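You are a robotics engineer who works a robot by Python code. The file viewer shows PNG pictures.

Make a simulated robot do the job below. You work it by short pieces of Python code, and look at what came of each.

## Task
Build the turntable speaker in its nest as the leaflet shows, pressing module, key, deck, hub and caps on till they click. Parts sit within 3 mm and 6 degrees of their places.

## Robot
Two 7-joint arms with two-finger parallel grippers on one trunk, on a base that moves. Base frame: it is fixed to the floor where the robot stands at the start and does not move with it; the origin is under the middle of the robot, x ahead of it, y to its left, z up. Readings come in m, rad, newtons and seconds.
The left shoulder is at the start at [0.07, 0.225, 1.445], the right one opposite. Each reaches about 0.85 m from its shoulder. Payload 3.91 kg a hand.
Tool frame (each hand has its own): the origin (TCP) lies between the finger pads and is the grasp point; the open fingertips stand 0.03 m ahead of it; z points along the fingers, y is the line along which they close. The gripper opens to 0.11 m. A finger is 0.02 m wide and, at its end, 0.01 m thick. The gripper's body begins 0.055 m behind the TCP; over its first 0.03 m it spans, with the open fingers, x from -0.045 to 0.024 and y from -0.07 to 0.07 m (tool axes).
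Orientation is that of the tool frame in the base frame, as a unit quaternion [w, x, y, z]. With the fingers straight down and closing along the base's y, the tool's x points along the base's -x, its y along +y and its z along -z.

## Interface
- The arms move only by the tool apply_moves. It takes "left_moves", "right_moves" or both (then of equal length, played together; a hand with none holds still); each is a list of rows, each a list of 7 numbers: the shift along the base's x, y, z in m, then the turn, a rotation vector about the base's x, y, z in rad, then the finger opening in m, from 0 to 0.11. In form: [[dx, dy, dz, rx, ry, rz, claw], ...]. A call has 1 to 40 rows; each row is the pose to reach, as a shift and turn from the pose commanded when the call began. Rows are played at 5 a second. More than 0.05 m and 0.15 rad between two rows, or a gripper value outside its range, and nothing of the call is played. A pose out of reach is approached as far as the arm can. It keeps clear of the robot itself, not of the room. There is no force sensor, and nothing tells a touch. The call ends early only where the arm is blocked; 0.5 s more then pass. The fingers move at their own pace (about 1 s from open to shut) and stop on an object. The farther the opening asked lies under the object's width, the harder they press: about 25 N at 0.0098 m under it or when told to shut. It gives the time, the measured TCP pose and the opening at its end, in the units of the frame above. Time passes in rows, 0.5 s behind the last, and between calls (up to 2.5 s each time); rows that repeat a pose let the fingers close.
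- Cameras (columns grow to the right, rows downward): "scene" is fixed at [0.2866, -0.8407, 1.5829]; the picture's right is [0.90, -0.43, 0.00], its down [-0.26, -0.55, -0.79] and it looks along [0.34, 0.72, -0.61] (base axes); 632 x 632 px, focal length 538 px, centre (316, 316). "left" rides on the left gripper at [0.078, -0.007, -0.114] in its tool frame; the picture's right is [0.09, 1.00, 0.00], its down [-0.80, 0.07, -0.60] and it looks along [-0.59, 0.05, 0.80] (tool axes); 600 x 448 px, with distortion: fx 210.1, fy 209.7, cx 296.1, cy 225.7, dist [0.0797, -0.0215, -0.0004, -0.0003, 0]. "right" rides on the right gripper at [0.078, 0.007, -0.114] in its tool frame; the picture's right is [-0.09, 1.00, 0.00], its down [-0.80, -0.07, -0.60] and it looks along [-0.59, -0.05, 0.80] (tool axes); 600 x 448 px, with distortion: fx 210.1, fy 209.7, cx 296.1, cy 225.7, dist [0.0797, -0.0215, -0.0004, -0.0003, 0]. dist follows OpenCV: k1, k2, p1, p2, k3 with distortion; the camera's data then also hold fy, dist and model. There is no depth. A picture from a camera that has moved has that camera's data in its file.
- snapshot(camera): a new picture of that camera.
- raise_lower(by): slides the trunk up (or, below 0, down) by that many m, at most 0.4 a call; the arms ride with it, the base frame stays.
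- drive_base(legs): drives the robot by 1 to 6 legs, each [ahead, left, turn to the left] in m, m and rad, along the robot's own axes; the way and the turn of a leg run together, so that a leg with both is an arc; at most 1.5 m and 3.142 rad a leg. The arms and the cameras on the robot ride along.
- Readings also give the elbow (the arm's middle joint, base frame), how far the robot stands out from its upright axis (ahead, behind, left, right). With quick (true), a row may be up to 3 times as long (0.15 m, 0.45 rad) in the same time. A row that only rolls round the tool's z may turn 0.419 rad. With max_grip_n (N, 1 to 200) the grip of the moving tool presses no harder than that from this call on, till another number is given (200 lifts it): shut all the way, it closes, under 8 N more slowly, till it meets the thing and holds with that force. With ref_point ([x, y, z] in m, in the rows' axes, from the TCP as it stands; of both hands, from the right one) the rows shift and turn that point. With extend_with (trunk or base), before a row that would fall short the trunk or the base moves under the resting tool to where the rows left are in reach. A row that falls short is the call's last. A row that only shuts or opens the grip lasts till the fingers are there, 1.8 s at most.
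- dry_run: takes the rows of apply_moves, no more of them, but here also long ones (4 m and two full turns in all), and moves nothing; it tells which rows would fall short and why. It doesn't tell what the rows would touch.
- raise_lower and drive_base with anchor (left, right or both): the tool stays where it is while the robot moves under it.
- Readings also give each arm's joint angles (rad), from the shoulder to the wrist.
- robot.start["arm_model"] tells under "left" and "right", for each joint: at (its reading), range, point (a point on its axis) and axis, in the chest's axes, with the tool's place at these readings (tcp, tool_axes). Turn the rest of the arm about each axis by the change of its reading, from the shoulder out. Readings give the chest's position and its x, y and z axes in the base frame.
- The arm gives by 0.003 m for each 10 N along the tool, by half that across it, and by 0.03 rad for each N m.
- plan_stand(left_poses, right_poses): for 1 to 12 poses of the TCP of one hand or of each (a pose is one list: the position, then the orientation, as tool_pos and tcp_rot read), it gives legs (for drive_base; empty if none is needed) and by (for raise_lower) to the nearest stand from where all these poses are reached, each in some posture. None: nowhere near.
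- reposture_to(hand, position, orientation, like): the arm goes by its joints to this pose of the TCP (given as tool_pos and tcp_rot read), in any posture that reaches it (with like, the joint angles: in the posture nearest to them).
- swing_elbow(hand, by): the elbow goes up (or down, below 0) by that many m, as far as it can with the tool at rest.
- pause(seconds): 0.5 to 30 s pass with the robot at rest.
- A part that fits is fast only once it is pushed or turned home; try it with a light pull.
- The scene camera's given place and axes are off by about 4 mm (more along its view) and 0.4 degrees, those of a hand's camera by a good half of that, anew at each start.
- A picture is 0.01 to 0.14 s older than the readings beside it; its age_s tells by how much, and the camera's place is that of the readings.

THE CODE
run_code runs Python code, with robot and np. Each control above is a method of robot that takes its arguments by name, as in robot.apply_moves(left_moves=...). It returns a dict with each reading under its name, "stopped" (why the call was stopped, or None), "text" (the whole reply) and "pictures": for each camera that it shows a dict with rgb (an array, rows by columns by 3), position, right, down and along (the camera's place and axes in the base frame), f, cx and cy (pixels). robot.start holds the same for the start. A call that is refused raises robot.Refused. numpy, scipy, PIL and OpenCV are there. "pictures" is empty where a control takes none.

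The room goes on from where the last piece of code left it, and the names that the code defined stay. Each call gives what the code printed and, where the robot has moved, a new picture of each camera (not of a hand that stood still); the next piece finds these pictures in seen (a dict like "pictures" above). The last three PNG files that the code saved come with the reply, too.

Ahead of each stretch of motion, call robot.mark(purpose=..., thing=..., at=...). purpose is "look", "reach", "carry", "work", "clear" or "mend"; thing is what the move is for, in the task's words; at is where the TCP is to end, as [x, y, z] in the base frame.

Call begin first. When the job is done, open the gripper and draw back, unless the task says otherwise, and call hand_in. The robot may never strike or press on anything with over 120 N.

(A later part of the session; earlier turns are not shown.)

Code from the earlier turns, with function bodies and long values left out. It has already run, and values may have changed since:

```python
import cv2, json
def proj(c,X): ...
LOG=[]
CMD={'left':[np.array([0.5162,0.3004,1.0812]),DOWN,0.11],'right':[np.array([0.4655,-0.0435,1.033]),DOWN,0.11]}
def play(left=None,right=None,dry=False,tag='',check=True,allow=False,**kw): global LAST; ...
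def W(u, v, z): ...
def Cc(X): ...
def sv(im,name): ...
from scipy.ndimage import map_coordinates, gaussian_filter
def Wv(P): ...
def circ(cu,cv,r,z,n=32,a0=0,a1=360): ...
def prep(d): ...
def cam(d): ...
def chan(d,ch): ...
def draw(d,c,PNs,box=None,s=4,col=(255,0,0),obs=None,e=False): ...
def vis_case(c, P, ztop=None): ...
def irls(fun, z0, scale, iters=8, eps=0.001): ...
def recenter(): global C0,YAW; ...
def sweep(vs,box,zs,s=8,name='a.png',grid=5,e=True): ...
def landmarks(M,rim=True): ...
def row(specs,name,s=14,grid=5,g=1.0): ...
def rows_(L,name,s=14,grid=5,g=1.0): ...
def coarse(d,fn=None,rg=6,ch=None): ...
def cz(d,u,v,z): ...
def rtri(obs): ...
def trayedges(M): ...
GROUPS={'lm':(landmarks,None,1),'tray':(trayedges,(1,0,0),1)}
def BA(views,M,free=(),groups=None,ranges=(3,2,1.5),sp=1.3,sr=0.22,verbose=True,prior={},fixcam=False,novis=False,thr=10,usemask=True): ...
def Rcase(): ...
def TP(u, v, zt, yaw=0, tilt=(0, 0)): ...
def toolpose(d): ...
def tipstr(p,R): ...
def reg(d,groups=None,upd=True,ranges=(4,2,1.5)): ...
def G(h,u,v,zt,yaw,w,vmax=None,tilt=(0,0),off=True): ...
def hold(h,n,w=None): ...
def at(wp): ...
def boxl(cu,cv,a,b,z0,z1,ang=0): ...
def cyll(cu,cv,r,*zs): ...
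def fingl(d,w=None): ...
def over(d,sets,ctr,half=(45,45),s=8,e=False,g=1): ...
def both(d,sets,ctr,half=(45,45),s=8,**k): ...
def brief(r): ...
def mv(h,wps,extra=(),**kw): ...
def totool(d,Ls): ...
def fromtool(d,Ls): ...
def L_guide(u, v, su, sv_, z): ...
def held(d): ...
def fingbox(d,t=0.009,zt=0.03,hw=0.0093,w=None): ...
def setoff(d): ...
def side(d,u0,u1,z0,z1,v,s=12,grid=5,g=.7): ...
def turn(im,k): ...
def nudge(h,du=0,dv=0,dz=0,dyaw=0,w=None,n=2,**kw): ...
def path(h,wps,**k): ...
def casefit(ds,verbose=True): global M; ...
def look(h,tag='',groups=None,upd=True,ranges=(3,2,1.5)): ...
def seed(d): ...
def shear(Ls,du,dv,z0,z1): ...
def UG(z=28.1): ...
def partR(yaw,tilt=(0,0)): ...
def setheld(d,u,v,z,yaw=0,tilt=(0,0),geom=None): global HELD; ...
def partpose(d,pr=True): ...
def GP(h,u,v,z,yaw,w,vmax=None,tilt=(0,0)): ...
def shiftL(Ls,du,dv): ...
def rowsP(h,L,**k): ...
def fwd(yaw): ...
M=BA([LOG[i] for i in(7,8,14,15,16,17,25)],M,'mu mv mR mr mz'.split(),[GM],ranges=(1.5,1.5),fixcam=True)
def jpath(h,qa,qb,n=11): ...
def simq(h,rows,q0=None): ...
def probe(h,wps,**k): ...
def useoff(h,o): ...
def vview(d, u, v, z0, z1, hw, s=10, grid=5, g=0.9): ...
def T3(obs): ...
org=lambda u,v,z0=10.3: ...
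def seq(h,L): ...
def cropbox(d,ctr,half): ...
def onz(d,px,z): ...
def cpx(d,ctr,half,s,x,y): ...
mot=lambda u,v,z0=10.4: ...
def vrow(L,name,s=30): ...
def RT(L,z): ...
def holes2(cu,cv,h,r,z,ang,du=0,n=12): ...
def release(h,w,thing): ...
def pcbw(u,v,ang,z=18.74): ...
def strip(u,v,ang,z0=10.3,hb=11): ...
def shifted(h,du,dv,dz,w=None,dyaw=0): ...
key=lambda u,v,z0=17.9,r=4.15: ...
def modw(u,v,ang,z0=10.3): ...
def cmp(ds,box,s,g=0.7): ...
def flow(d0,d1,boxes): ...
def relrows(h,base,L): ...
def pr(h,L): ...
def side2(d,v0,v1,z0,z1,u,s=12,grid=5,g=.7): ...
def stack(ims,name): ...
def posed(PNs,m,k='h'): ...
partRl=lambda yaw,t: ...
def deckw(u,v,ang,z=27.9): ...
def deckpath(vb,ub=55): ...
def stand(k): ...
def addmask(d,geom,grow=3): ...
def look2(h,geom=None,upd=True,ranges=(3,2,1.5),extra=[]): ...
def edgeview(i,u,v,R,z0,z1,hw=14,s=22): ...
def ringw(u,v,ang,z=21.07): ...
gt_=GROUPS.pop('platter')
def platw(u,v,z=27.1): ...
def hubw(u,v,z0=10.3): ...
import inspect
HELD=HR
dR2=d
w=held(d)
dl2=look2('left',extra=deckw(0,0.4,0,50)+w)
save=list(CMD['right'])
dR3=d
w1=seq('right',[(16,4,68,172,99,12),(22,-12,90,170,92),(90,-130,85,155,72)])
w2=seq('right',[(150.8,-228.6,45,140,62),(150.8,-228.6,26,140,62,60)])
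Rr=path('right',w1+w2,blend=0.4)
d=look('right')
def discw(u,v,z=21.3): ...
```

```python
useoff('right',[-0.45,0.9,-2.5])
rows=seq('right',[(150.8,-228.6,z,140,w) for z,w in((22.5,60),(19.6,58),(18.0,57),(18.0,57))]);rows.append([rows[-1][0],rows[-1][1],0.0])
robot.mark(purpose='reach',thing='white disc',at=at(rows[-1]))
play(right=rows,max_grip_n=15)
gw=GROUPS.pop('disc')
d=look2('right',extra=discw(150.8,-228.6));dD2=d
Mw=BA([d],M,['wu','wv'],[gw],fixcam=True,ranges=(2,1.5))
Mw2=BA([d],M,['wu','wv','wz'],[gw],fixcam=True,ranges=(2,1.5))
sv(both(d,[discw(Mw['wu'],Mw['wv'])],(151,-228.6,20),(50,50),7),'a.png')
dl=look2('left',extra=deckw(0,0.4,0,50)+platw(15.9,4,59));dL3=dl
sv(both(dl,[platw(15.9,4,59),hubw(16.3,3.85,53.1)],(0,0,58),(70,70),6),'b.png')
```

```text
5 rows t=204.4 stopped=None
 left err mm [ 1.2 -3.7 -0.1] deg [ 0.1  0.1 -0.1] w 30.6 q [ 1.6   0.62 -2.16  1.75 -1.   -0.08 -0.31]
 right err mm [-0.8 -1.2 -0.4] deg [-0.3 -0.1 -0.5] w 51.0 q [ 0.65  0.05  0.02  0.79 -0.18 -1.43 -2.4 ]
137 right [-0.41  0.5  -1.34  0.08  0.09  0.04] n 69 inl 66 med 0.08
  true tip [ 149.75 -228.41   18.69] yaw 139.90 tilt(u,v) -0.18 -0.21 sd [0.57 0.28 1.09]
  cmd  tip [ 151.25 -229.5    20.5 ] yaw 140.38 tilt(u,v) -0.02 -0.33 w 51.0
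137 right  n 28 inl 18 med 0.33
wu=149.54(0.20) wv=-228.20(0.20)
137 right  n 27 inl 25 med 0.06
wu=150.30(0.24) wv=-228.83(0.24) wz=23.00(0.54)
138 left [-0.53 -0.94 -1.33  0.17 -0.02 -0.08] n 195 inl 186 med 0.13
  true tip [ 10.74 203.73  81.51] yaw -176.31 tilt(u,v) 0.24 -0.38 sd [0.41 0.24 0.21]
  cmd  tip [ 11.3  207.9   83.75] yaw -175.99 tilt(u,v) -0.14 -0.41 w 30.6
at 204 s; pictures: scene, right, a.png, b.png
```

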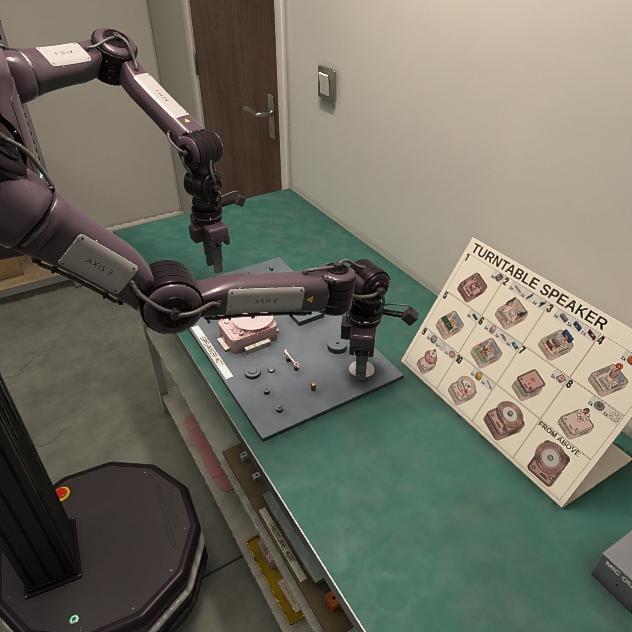

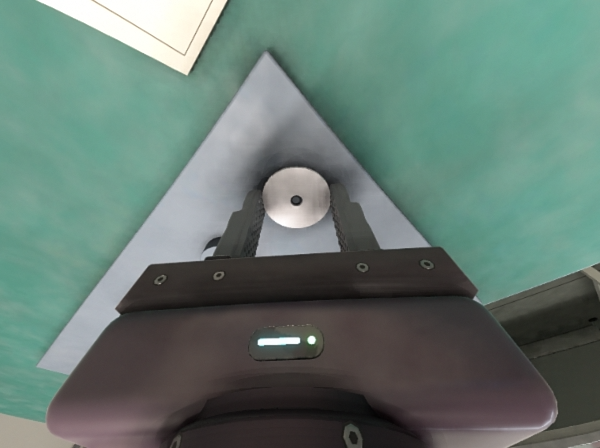

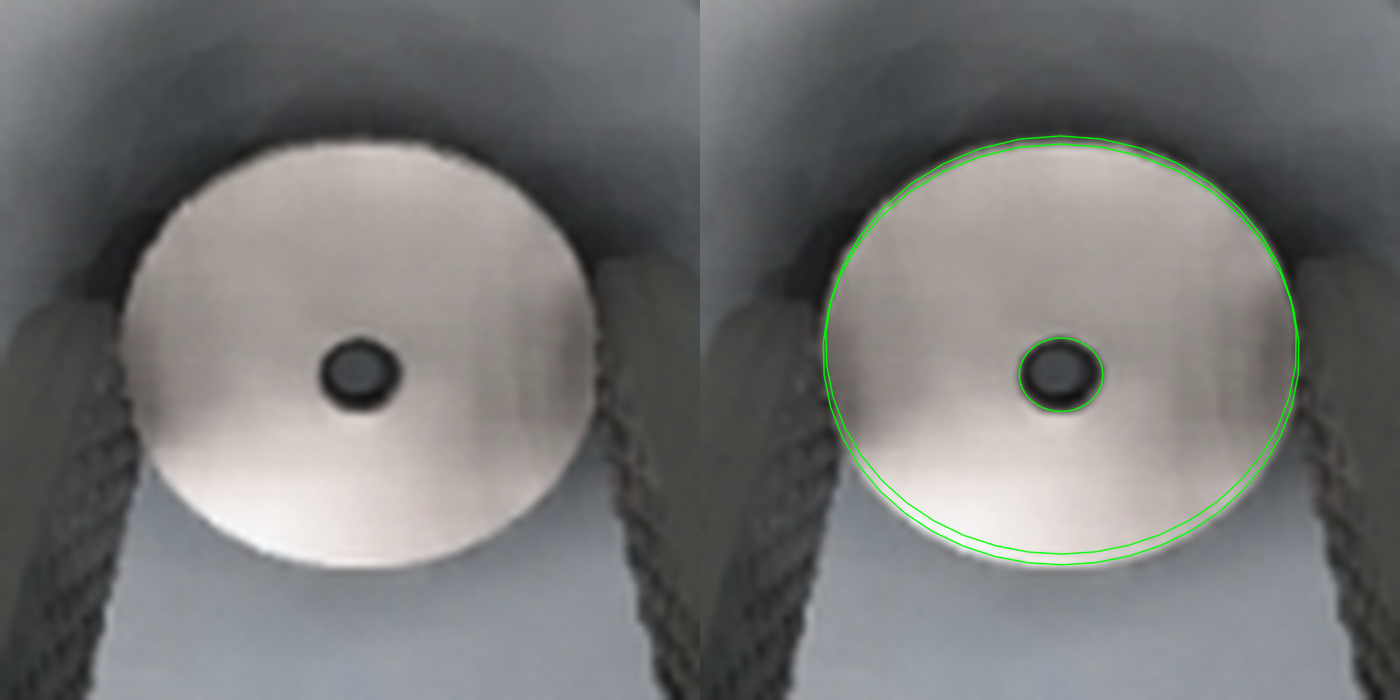

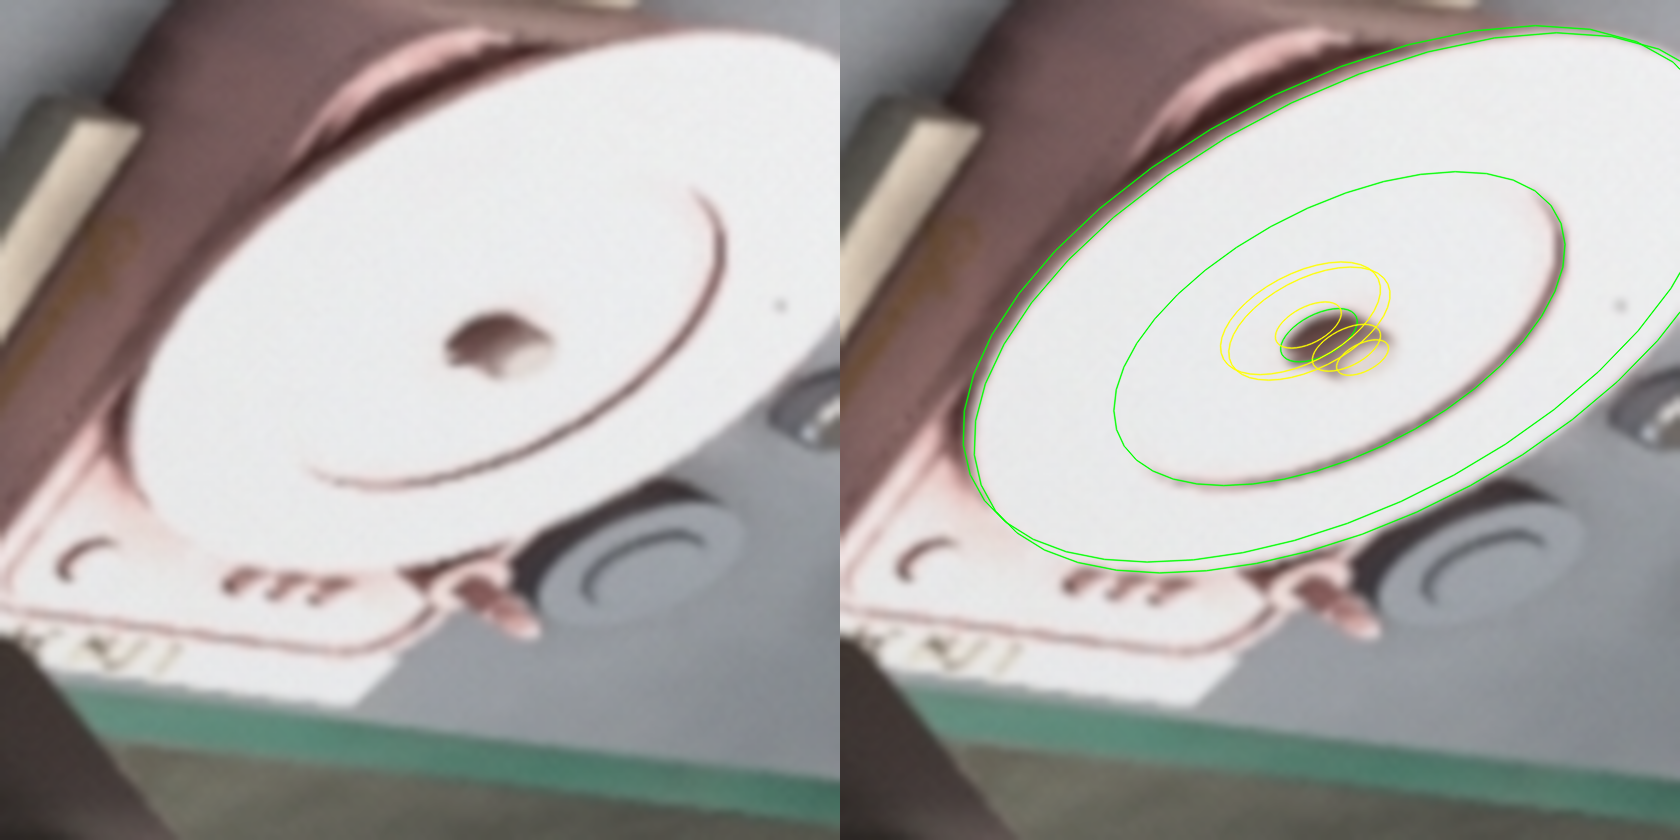

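```python
setheld(dD2,150.25,-228.8,22.8,0,geom=discw(150.25,-228.8,22.8));HD=HELD
useoff('right',[-0.6,0.9,-2.4])
w1=[shifted('right',0,0,9)+[0.008]]
useoff('right',[0.2,-0.6,-2.2])
w2=rowsP('right',[(138,-218,60,2,0),(60,-110,92,18,0),(18,-2,88,32,0),(16.1,3.9,70,32,0,20)])
Rr=path('right',w1+w2,blend=0.4)
for r in Rr: print(np.round(Cc(r[0]+r[1].apply([0,0,.03])),1),round(r[2]*1000,1))
robot.mark(purpose='carry',thing='white disc',at=at(Rr[-1]))
play(right=Rr)
d=look2('right',HD,extra=deckw(0,0.4,0,50)+platw(15.9,4,59)); dD3=d
partpose(d); w=held(d)
dl=look2('left',extra=deckw(0,0.4,0,50)+platw(15.9,4,59)+w)
sv(both(d,[w,hubw(16.3,3.85,53.1),platw(15.9,4,59)],(16,4,66),(60,60),6),'a.png')
sv(both(dl,[w,hubw(16.3,3.85,53.1)],(16,4,66),(60,60),6),'b.png')
```

```text
[ 151.1 -229.4   24.1] 0.0
[ 145.5 -224.2   39.9] 0.0
[ 125.9 -201.1   61.9] 0.0
[ 102.  -168.3   72.6] 0.0
[  77.4 -134.2   82.6] 0.0
[ 55.7 -98.2  88.9] 0.0
[ 39.4 -58.3  88.2] 0.0
[ 24.2 -19.3  86.1] 0.0
[16.3  1.4 75.9] 0.0
[15.3  4.6 68.1] 0.0
10 rows t=207.4 stopped=None
 left err mm [ 0.5 -3.4 -0.8] deg [ 0.1  0.1 -0.1] w 30.6 q [ 1.6   0.62 -2.16  1.74 -1.   -0.07 -0.31]
 right err mm [ 0.4 -1.  -0.5] deg [-0.   0.1 -0.5] w 51.0 q [ 0.19 -0.14 -0.33  1.5  -0.44 -1.74 -2.32]
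139 right [-0.17 -1.32 -0.84  0.18 -0.11 -0.02] n 184 inl 175 med 0.10
  true tip [16.07  4.06 64.79] yaw 171.97 tilt(u,v) 0.26 -0.34 sd [0.35 0.2  0.24]
  cmd  tip [15.27  4.56 68.09] yaw 172.38 tilt(u,v) 0.12 -0.39 w 51.0
  part at [16.69  3.98 68.91] yaw 32.07 tilt [ 0.3  -0.06]
held centre [16.69  3.98 67.81] min [ -9.31 -22.02  66.57] max [42.69 29.99 69.05]
140 left [-0.56 -1.06 -1.6   0.16  0.01  0.03] n 187 inl 179 med 0.12
  true tip [ 10.77 204.38  81.36] yaw -176.31 tilt(u,v) 0.19 -0.37 sd [0.42 0.31 0.21]
  cmd  tip [ 11.3  207.9   83.75] yaw -175.99 tilt(u,v) -0.14 -0.41 w 30.6
at 207 s; pictures: scene, right, a.png, b.png
```

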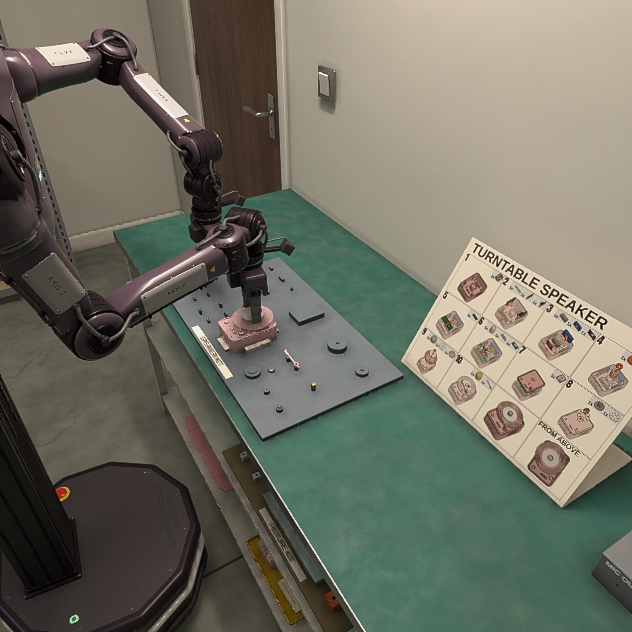

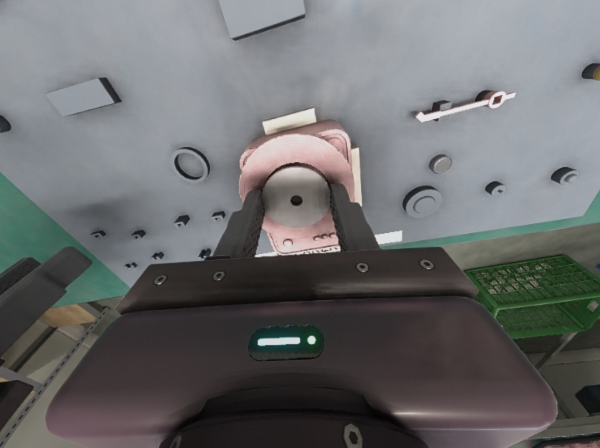

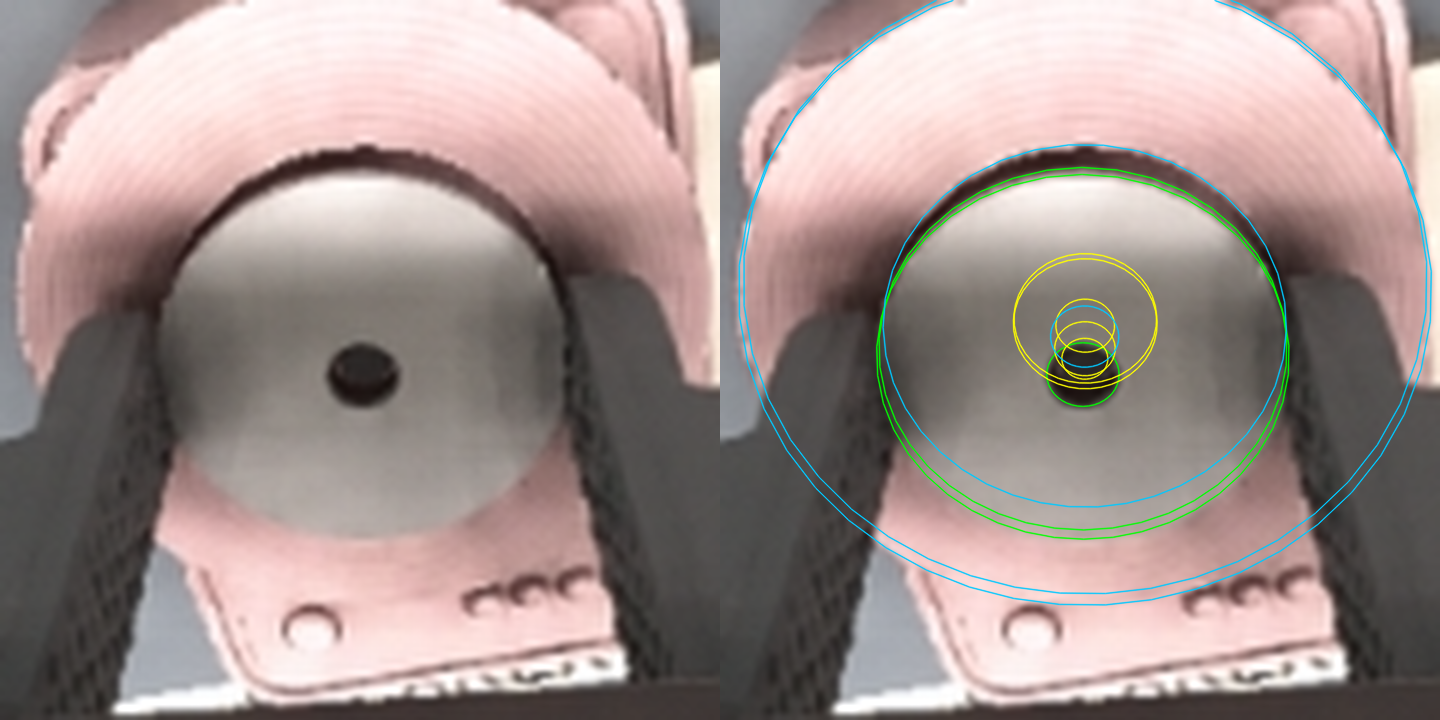

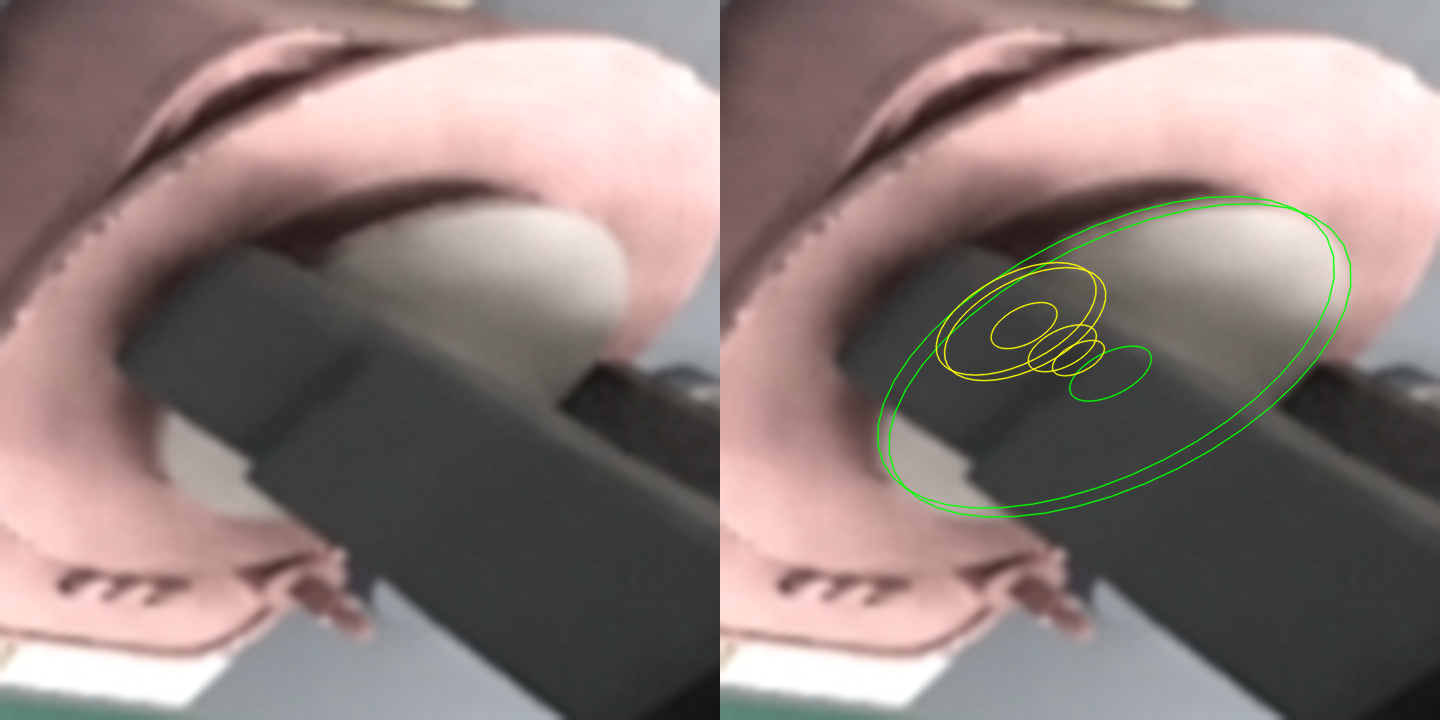

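```python
useoff('right',[0.5,-0.55,-2.8])
rows=rowsP('right',[(16.1,3.9,z,32,0) for z in (67,65.3,64,63.2)])
robot.mark(purpose='carry',thing='white disc',at=at(rows[-1]))
play(right=rows)
d=look2('right',HD,extra=deckw(0,0.4,0,50)+platw(15.9,4,59)); dD4=d
partpose(d); w=held(d)
sv(both(d,[w,hubw(16.3,3.85,53.1),platw(15.9,4,59)],(16,4,62),(60,60),6),'a.png')
sv(both(d,[w,hubw(16.3,3.85,53.1)],(16,4,62),(14,14),24,e=True,g=.6),'c.png')
```

```text
4 rows t=208.7 stopped=None
 left err mm [ 0.6 -3.3 -0.8] deg [ 0.1  0.1 -0.1] w 30.6 q [ 1.6   0.62 -2.16  1.74 -1.   -0.07 -0.31]
 right err mm [ 1.1 -0.   0.3] deg [-0.2  0.  -0.4] w 51.0 q [ 0.2  -0.13 -0.35  1.49 -0.43 -1.73 -2.3 ]
141 right [-0.49 -1.47 -4.11  0.17 -0.1  -0.03] n 180 inl 174 med 0.11
  true tip [14.97  4.21 59.49] yaw 172.01 tilt(u,v) -0.32 -0.37 sd [0.34 0.19 0.23]
  cmd  tip [14.97  4.51 61.89] yaw 172.32 tilt(u,v) -0.18 -0.33 w 51.0
  part at [15.6   4.16 63.61] yaw 32.11 tilt [-0.28 -0.09]
held centre [15.6   4.16 62.51] min [-10.4  -21.85  61.27] max [41.6  30.16 63.74]
at 209 s; pictures: scene, right, a.png, c.png
```

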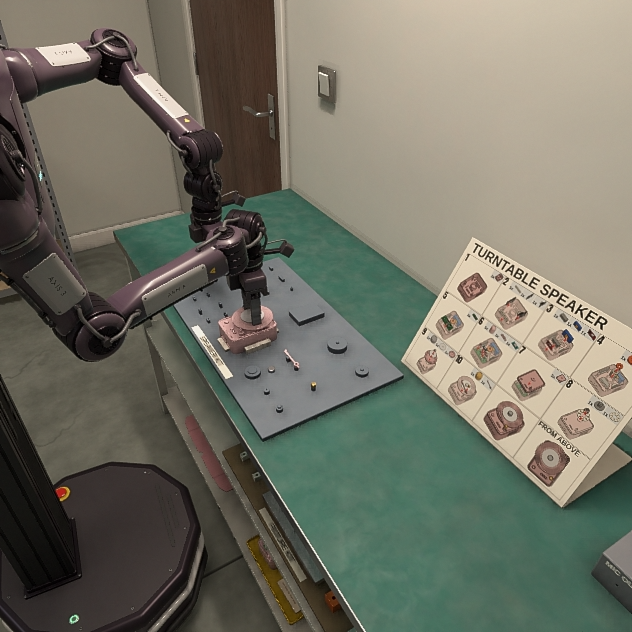

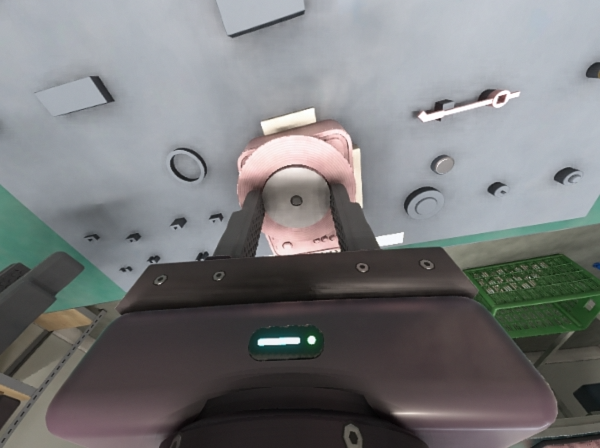

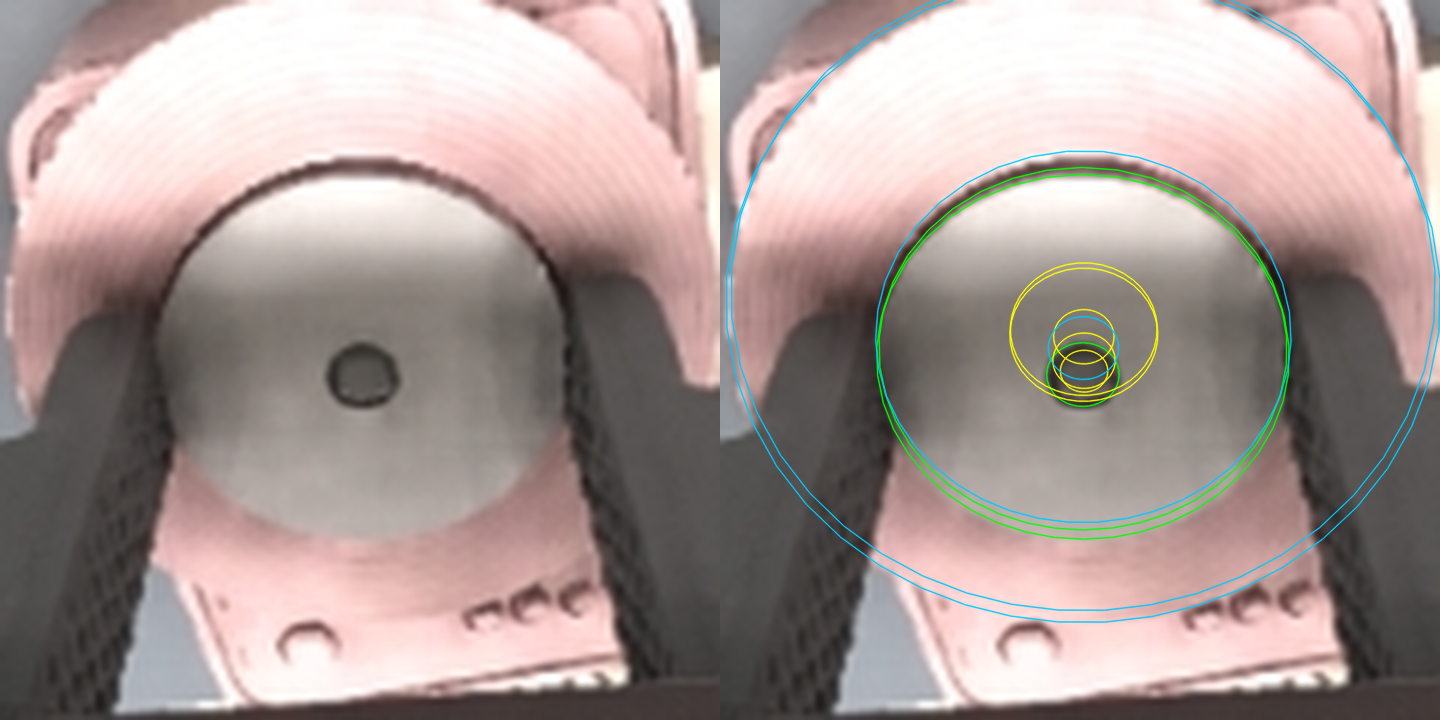

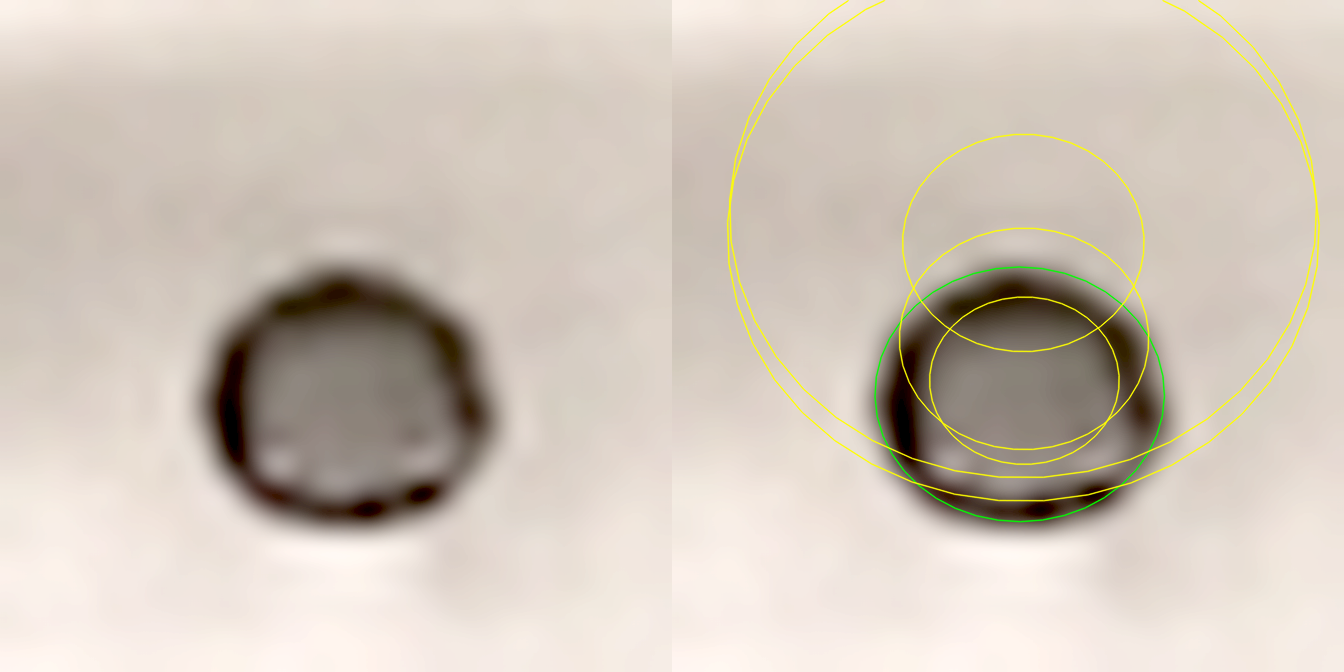

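```python
release('right',57,'white disc')
d=look2('right',extra=deckw(0,0.4,0,50)+platw(15.9,4,59)); dD5=d
dl=look2('left',extra=deckw(0,0.4,0,50)+platw(15.9,4,59))
Mw2=BA([d],dict(M,wu=15.7,wv=4,wz=59.3),['wu','wv','wz'],[gw],fixcam=True,ranges=(2,1.5))
sv(both(d,[discw(15.7,4,59.3),hubw(16.3,3.85,53.1),platw(15.9,4,59)],(16,4,62),(60,60),6),'a.png')
sv(both(dl,[discw(15.7,4,59.3),hubw(16.3,3.85,53.1),platw(15.9,4,59)],(16,4,62),(60,60),6),'b.png')
```

```text
1 rows t=209.4 stopped=None
 left err mm [ 0.5 -3.3 -0.8] deg [ 0.1  0.1 -0.1] w 30.6 q [ 1.6   0.62 -2.16  1.74 -1.   -0.07 -0.31]
 right err mm [1.3 0.4 0.8] deg [-0.3  0.  -0.4] w 56.8 q [ 0.2  -0.14 -0.35  1.49 -0.43 -1.73 -2.3 ]
142 right [ 0.51 -1.08 -2.53  0.19 -0.1  -0.06] n 176 inl 173 med 0.09
  true tip [15.21  4.56 59.99] yaw 172.01 tilt(u,v) -0.36 -0.29 sd [0.34 0.19 0.24]
  cmd  tip [14.97  4.51 61.89] yaw 172.32 tilt(u,v) -0.18 -0.33 w 56.8
143 left [-0.54 -1.03 -1.72  0.15  0.01  0.03] n 180 inl 173 med 0.11
  true tip [ 10.79 204.37  81.35] yaw -176.31 tilt(u,v) 0.18 -0.37 sd [0.43 0.35 0.21]
  cmd  tip [ 11.3  207.9   83.75] yaw -175.99 tilt(u,v) -0.14 -0.41 w 30.6
142 right  n 38 inl 36 med 0.03
wu=15.24(0.25) wv=4.18(0.13) wz=57.69(0.48)
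at 209 s; pictures: scene, right, a.png, b.png
```

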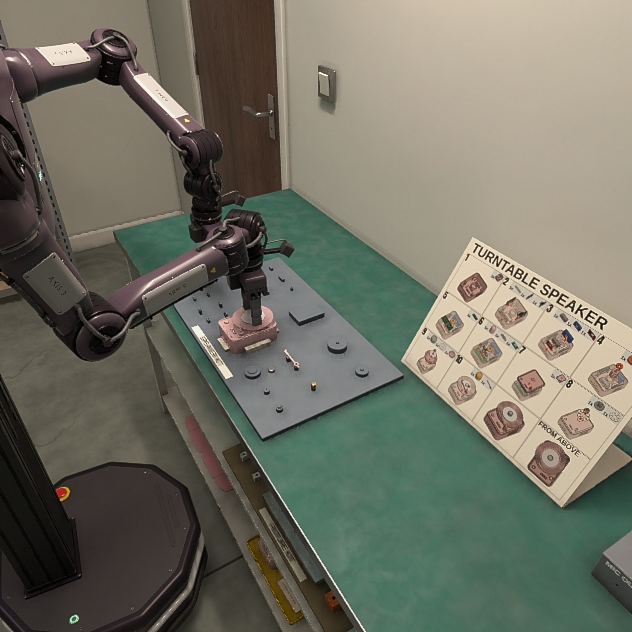

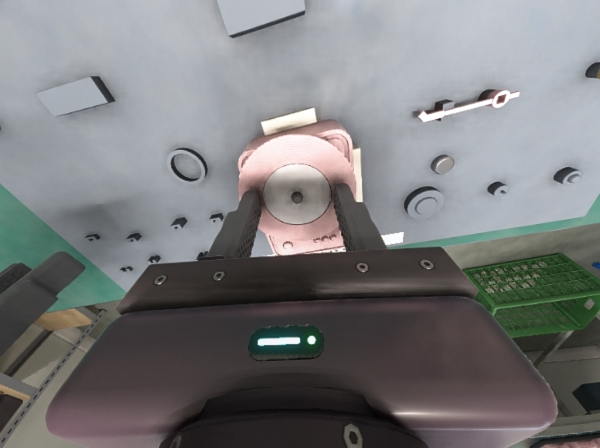

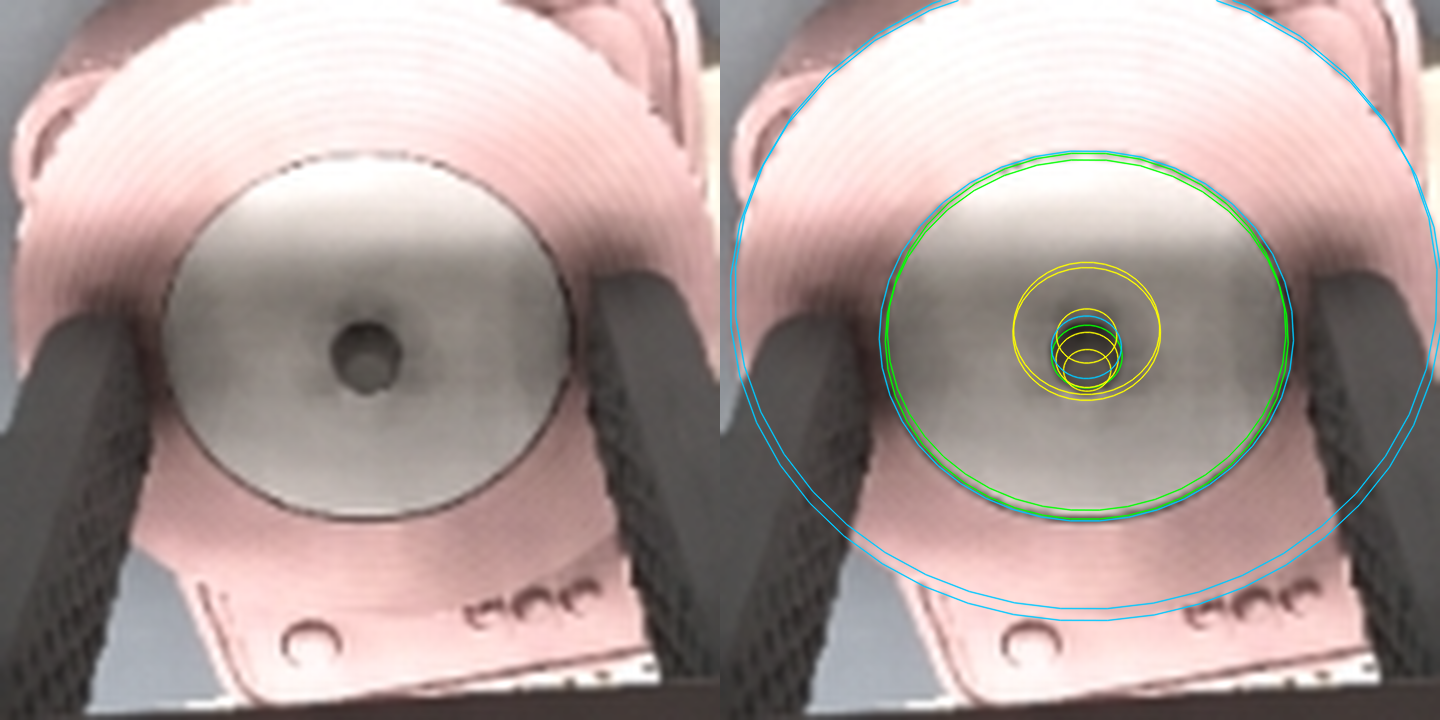

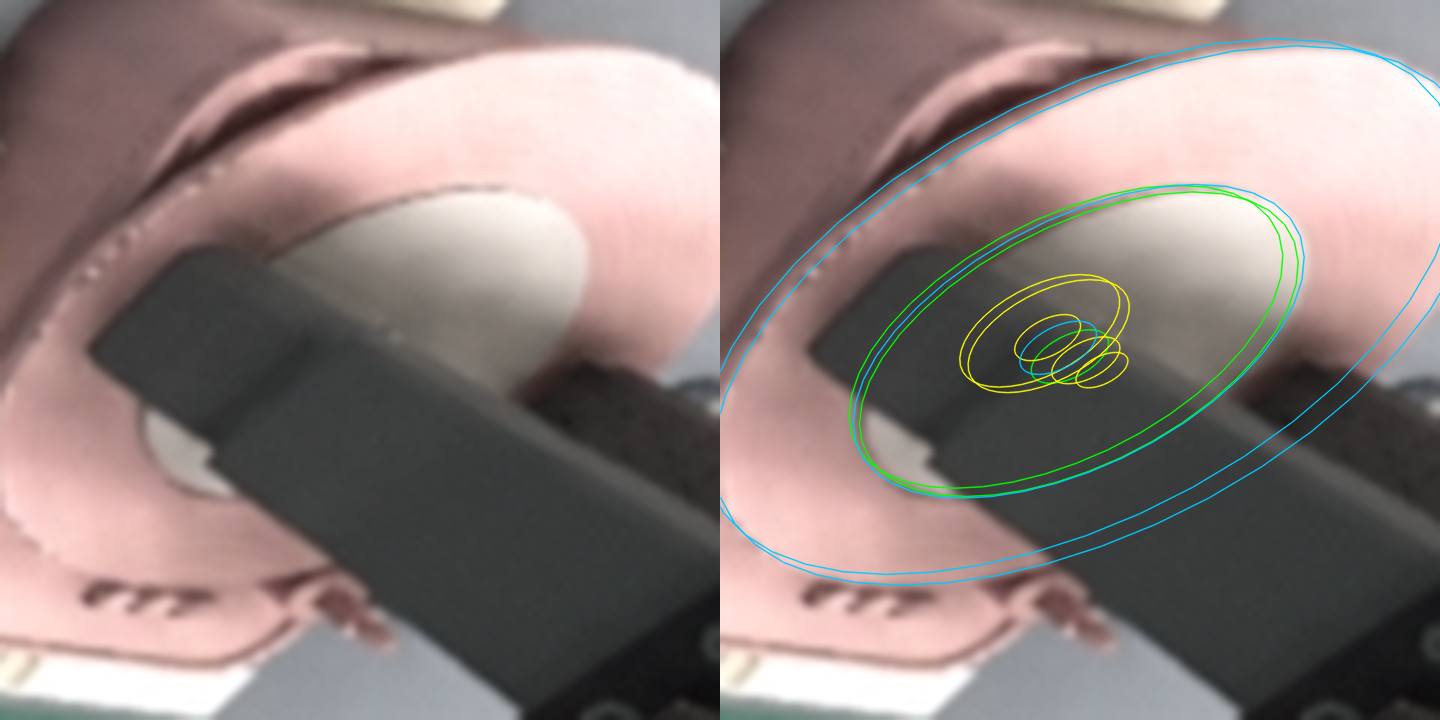

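```python
def views_of(X,maxd=400,lo=50):
    out=[]
    for k,d in enumerate(LOG):
        if k<lo or d['cam']=='scene' or 'sd' not in d: continue
        c=cam(d);p=proj(c,W(*X))[0]
        if not(8<p[0]<592 and 8<p[1]<440): continue
        if d['mask'][int(p[1]),int(p[0])]: continue
        cp=Cc(c['position']);v=cp-np.array(X);D=np.linalg.norm(v)
        if D<maxd: out.append((k,d['cam'][0],int(D),int(np.degrees(np.arctan2(v[1],v[0]))),int(np.degrees(np.arcsin(v[2]/D))),tuple(p.round().astype(int).tolist())))
    return out
for o in views_of((-6,-124,18)): print(o)
```

```text
(50, 'r', 175, -126, 76, (239, 88))
(52, 'r', 162, -124, 76, (236, 85))
(53, 'r', 265, 44, 50, (417, 194))
(54, 'r', 245, 42, 45, (425, 212))
(55, 'r', 236, 42, 43, (433, 220))
(63, 'r', 192, -59, 49, (179, 202))
(65, 'r', 187, -59, 47, (177, 209))
(69, 'r', 244, 47, 52, (438, 164))
(70, 'r', 227, 47, 49, (451, 172))
(71, 'r', 224, 47, 48, (453, 175))
(79, 'l', 253, 77, 45, (405, 227))
(80, 'l', 247, 77, 43, (408, 233))
(89, 'r', 220, 62, 52, (458, 143))
(90, 'r', 217, 62, 51, (461, 143))
(91, 'r', 214, 62, 51, (465, 142))
(92, 'r', 213, 62, 51, (465, 143))
(93, 'r', 216, 62, 51, (463, 141))
(94, 'r', 214, 62, 51, (464, 143))
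(95, 'r', 216, 62, 51, (465, 143))
(96, 'r', 214, 62, 51, (466, 143))
(97, 'r', 215, 62, 51, (465, 142))
(98, 'r', 214, 62, 51, (466, 142))
(99, 'l', 272, 81, 42, (424, 232))
(101, 'l', 268, 81, 41, (426, 234))
(103, 'l', 266, 81, 41, (428, 237))
(105, 'l', 267, 81, 41, (428, 236))
(106, 'l', 266, 82, 41, (429, 236))
(109, 'r', 240, 55, 53, (432, 160))
(111, 'r', 228, 55, 52, (441, 163))
(113, 'r', 225, 56, 51, (444, 168))
(114, 'r', 224, 56, 50, (445, 169))
(115, 'r', 224, 56, 50, (445, 169))
(116, 'r', 224, 56, 50, (446, 168))
(130, 'r', 243, 47, 53, (437, 163))
(133, 'r', 234, 47, 50, (445, 169))
(135, 'r', 233, 47, 50, (446, 170))
(139, 'r', 242, 47, 52, (440, 165))
(141, 'r', 238, 48, 51, (442, 166))
(142, 'r', 239, 48, 51, (442, 166))
at 209 s; pictures: none, as the robot has not moved
```

```python
def tile(idx,ctr,half=(18,18),s=12,sets=None,n=4,**k):
    ims=[]
    for i in idx:
        im=over(LOG[i],sets or [],ctr,half,s,**k).copy();cv2.putText(im,str(i),(4,16),0,.6,(0,255,255),1);ims.append(im)
    while len(ims)%n: ims.append(ims[0]*0)
    return np.vstack([np.hstack(ims[j:j+n]) for j in range(0,len(ims),n)])
sv(tile([50,52,63,65,55,96,116,103],(-6,-124,15),(18,18),12,e=True,g=.8),'a.png')
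```

```text
at 209 s; pictures: a.png
```

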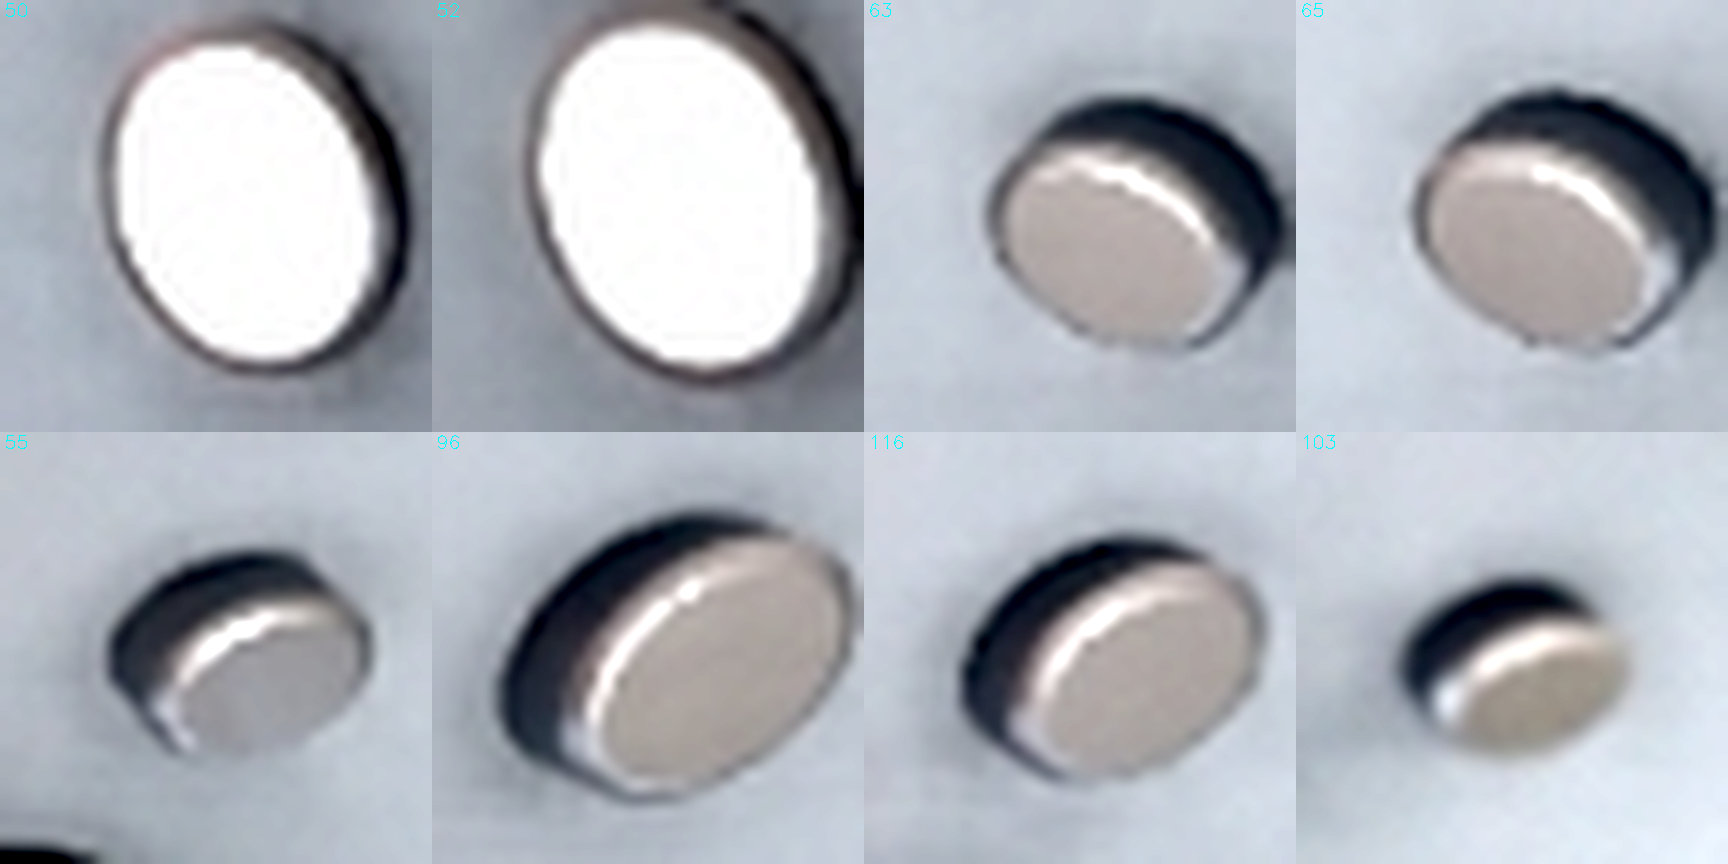

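```python
def capw(u,v,z0,R=8.2,h=8,ch=1.2): return cyll(u,v,R,z0,z0+h-ch)+cyll(u,v,R-ch,z0+h)
sv(tile([50,52,63,65,55,96,116,103],(-6,-124,15),(18,18),12,[capw(-6,-124,10.3)],e=True,g=.8),'a.png')
```

```text
at 209 s; pictures: a.png
```

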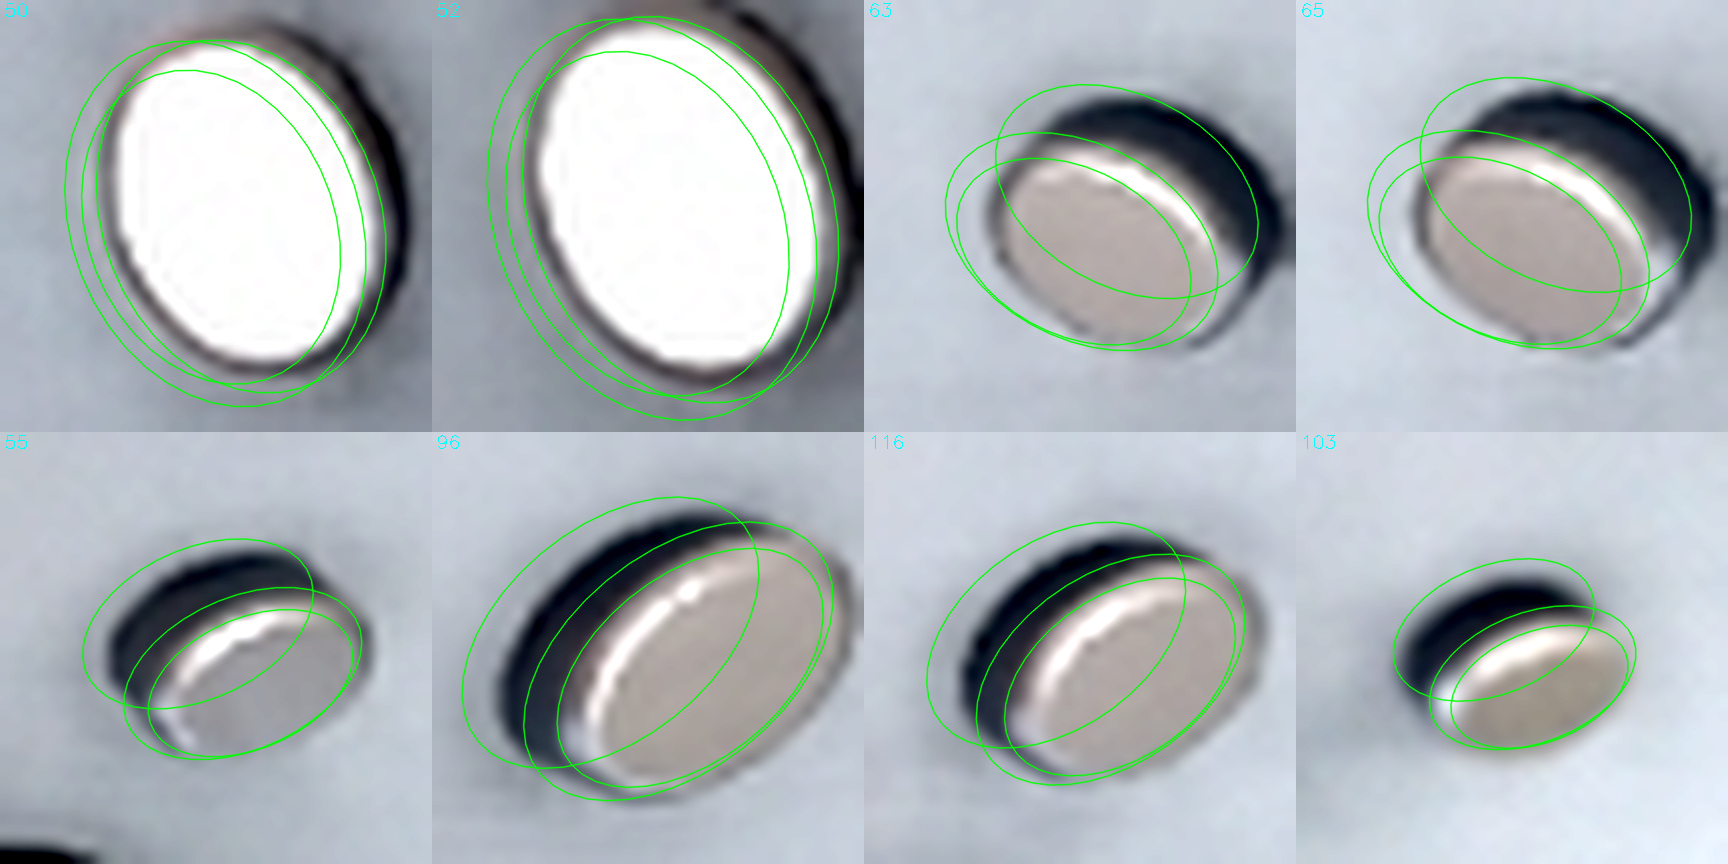

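```python
def silfit(views,fn,P,free,ranges=(3,2,1.5,1),thr=12,pol=-1,nth=28,prior={},bias=0.0,sel=None,ch=None):
    """fn(P)-> case-frame points (n,3); fits the convex outline. pol=-1: darker inside"""
    P=dict(P);th=np.arange(nth)*2*np.pi/nth;Nn=np.c_[np.cos(th),np.sin(th)];Tn=np.c_[-Nn[:,1],Nn[:,0]]
    cs=[cam(d) for d in views]
    for rg in ranges:
        O=[]
        for d,c in zip(views,cs):
            X=fn(P);u=proj(c,Wv(X));j=(u@Nn.T).argmax(0);u0=u[j]
            ss=np.arange(-rg-.5,rg+.51,.125);I=chan(d,ch);prof=0
            for k in(-.5,0,.5):
                Q=u0[:,None,:]+ss[None,:,None]*Nn[:,None,:]+k*Tn[:,None,:]
                prof=prof+map_coordinates(I,[Q[...,1],Q[...,0]],order=3,mode='nearest')/3
            g=-(prof[:,8:]-prof[:,:-8]);sg=ss[4:-4];g=np.abs(g) if pol==0 else g*pol
            jj=g.argmax(1);gm=g[np.arange(nth),jj];ok=(gm>thr)&(jj>0)&(jj<len(sg)-1)
            ui=np.clip(u0.round().astype(int),0,[599,447]);ok&=d['mask'][ui[:,1],ui[:,0]]==0
            if sel: ok&=sel(d,X[j],Nn)
            O.append(((u0*Nn).sum(1)+sg[jj],ok))
        P0=dict(P)
        def res(z):
            m=dict(P);m.update(zip(free,z));X=Wv(fn(m))
            e=np.concatenate([((proj(c,X)@Nn.T).max(0)+bias-o)[ok] for c,(o,ok) in zip(cs,O)])
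            return e,np.r_[[(m[k]-v[0])/v[1] for k,v in prior.items()],[(m[k]-P0[k])/3 for k in free]]
        z,sd=irls(res,[P[k] for k in free],max(.3,rg/4),eps=2e-2);P.update(zip(free,z))
    e=res(z)[0];print(' '.join('%s=%.2f(%.2f)'%(k,P[k],s) for k,s in zip(free,sd)),'n',[int(o[1].sum()) for o in O],'med %.2f'%np.median(np.abs(e)))
    return P
def cappts(m): return np.vstack([circ(m['u'],m['v'],m['R'],m['z'],72)[0],circ(m['u'],m['v'],m['R'],m['z']+m['h']-m['c'],72)[0],circ(m['u'],m['v'],m['R']-m['c'],m['z']+m['h'],72)[0]])
idx=[50,52,63,65,55,96,116,103,142,133]
PG=silfit([LOG[i] for i in idx],cappts,dict(u=-6,v=-126,R=8,z=10.5,h=8,c=1.2),['u','v','R','z','h'])
def capW(m): return capw(m['u'],m['v'],m['z'],m['R'],m['h'],m['c'])
sv(tile(idx[:8],(-6,-126,15),(18,18),12,[capW(PG)],e=True,g=.8),'a.png')
```

```text
u=-6.81(0.05) v=-126.00(0.05) R=7.96(0.05) z=10.53(0.16) h=7.83(0.26) n [23, 23, 27, 28, 23, 28, 27, 23, 28, 26] med 0.13
at 209 s; pictures: a.png
```

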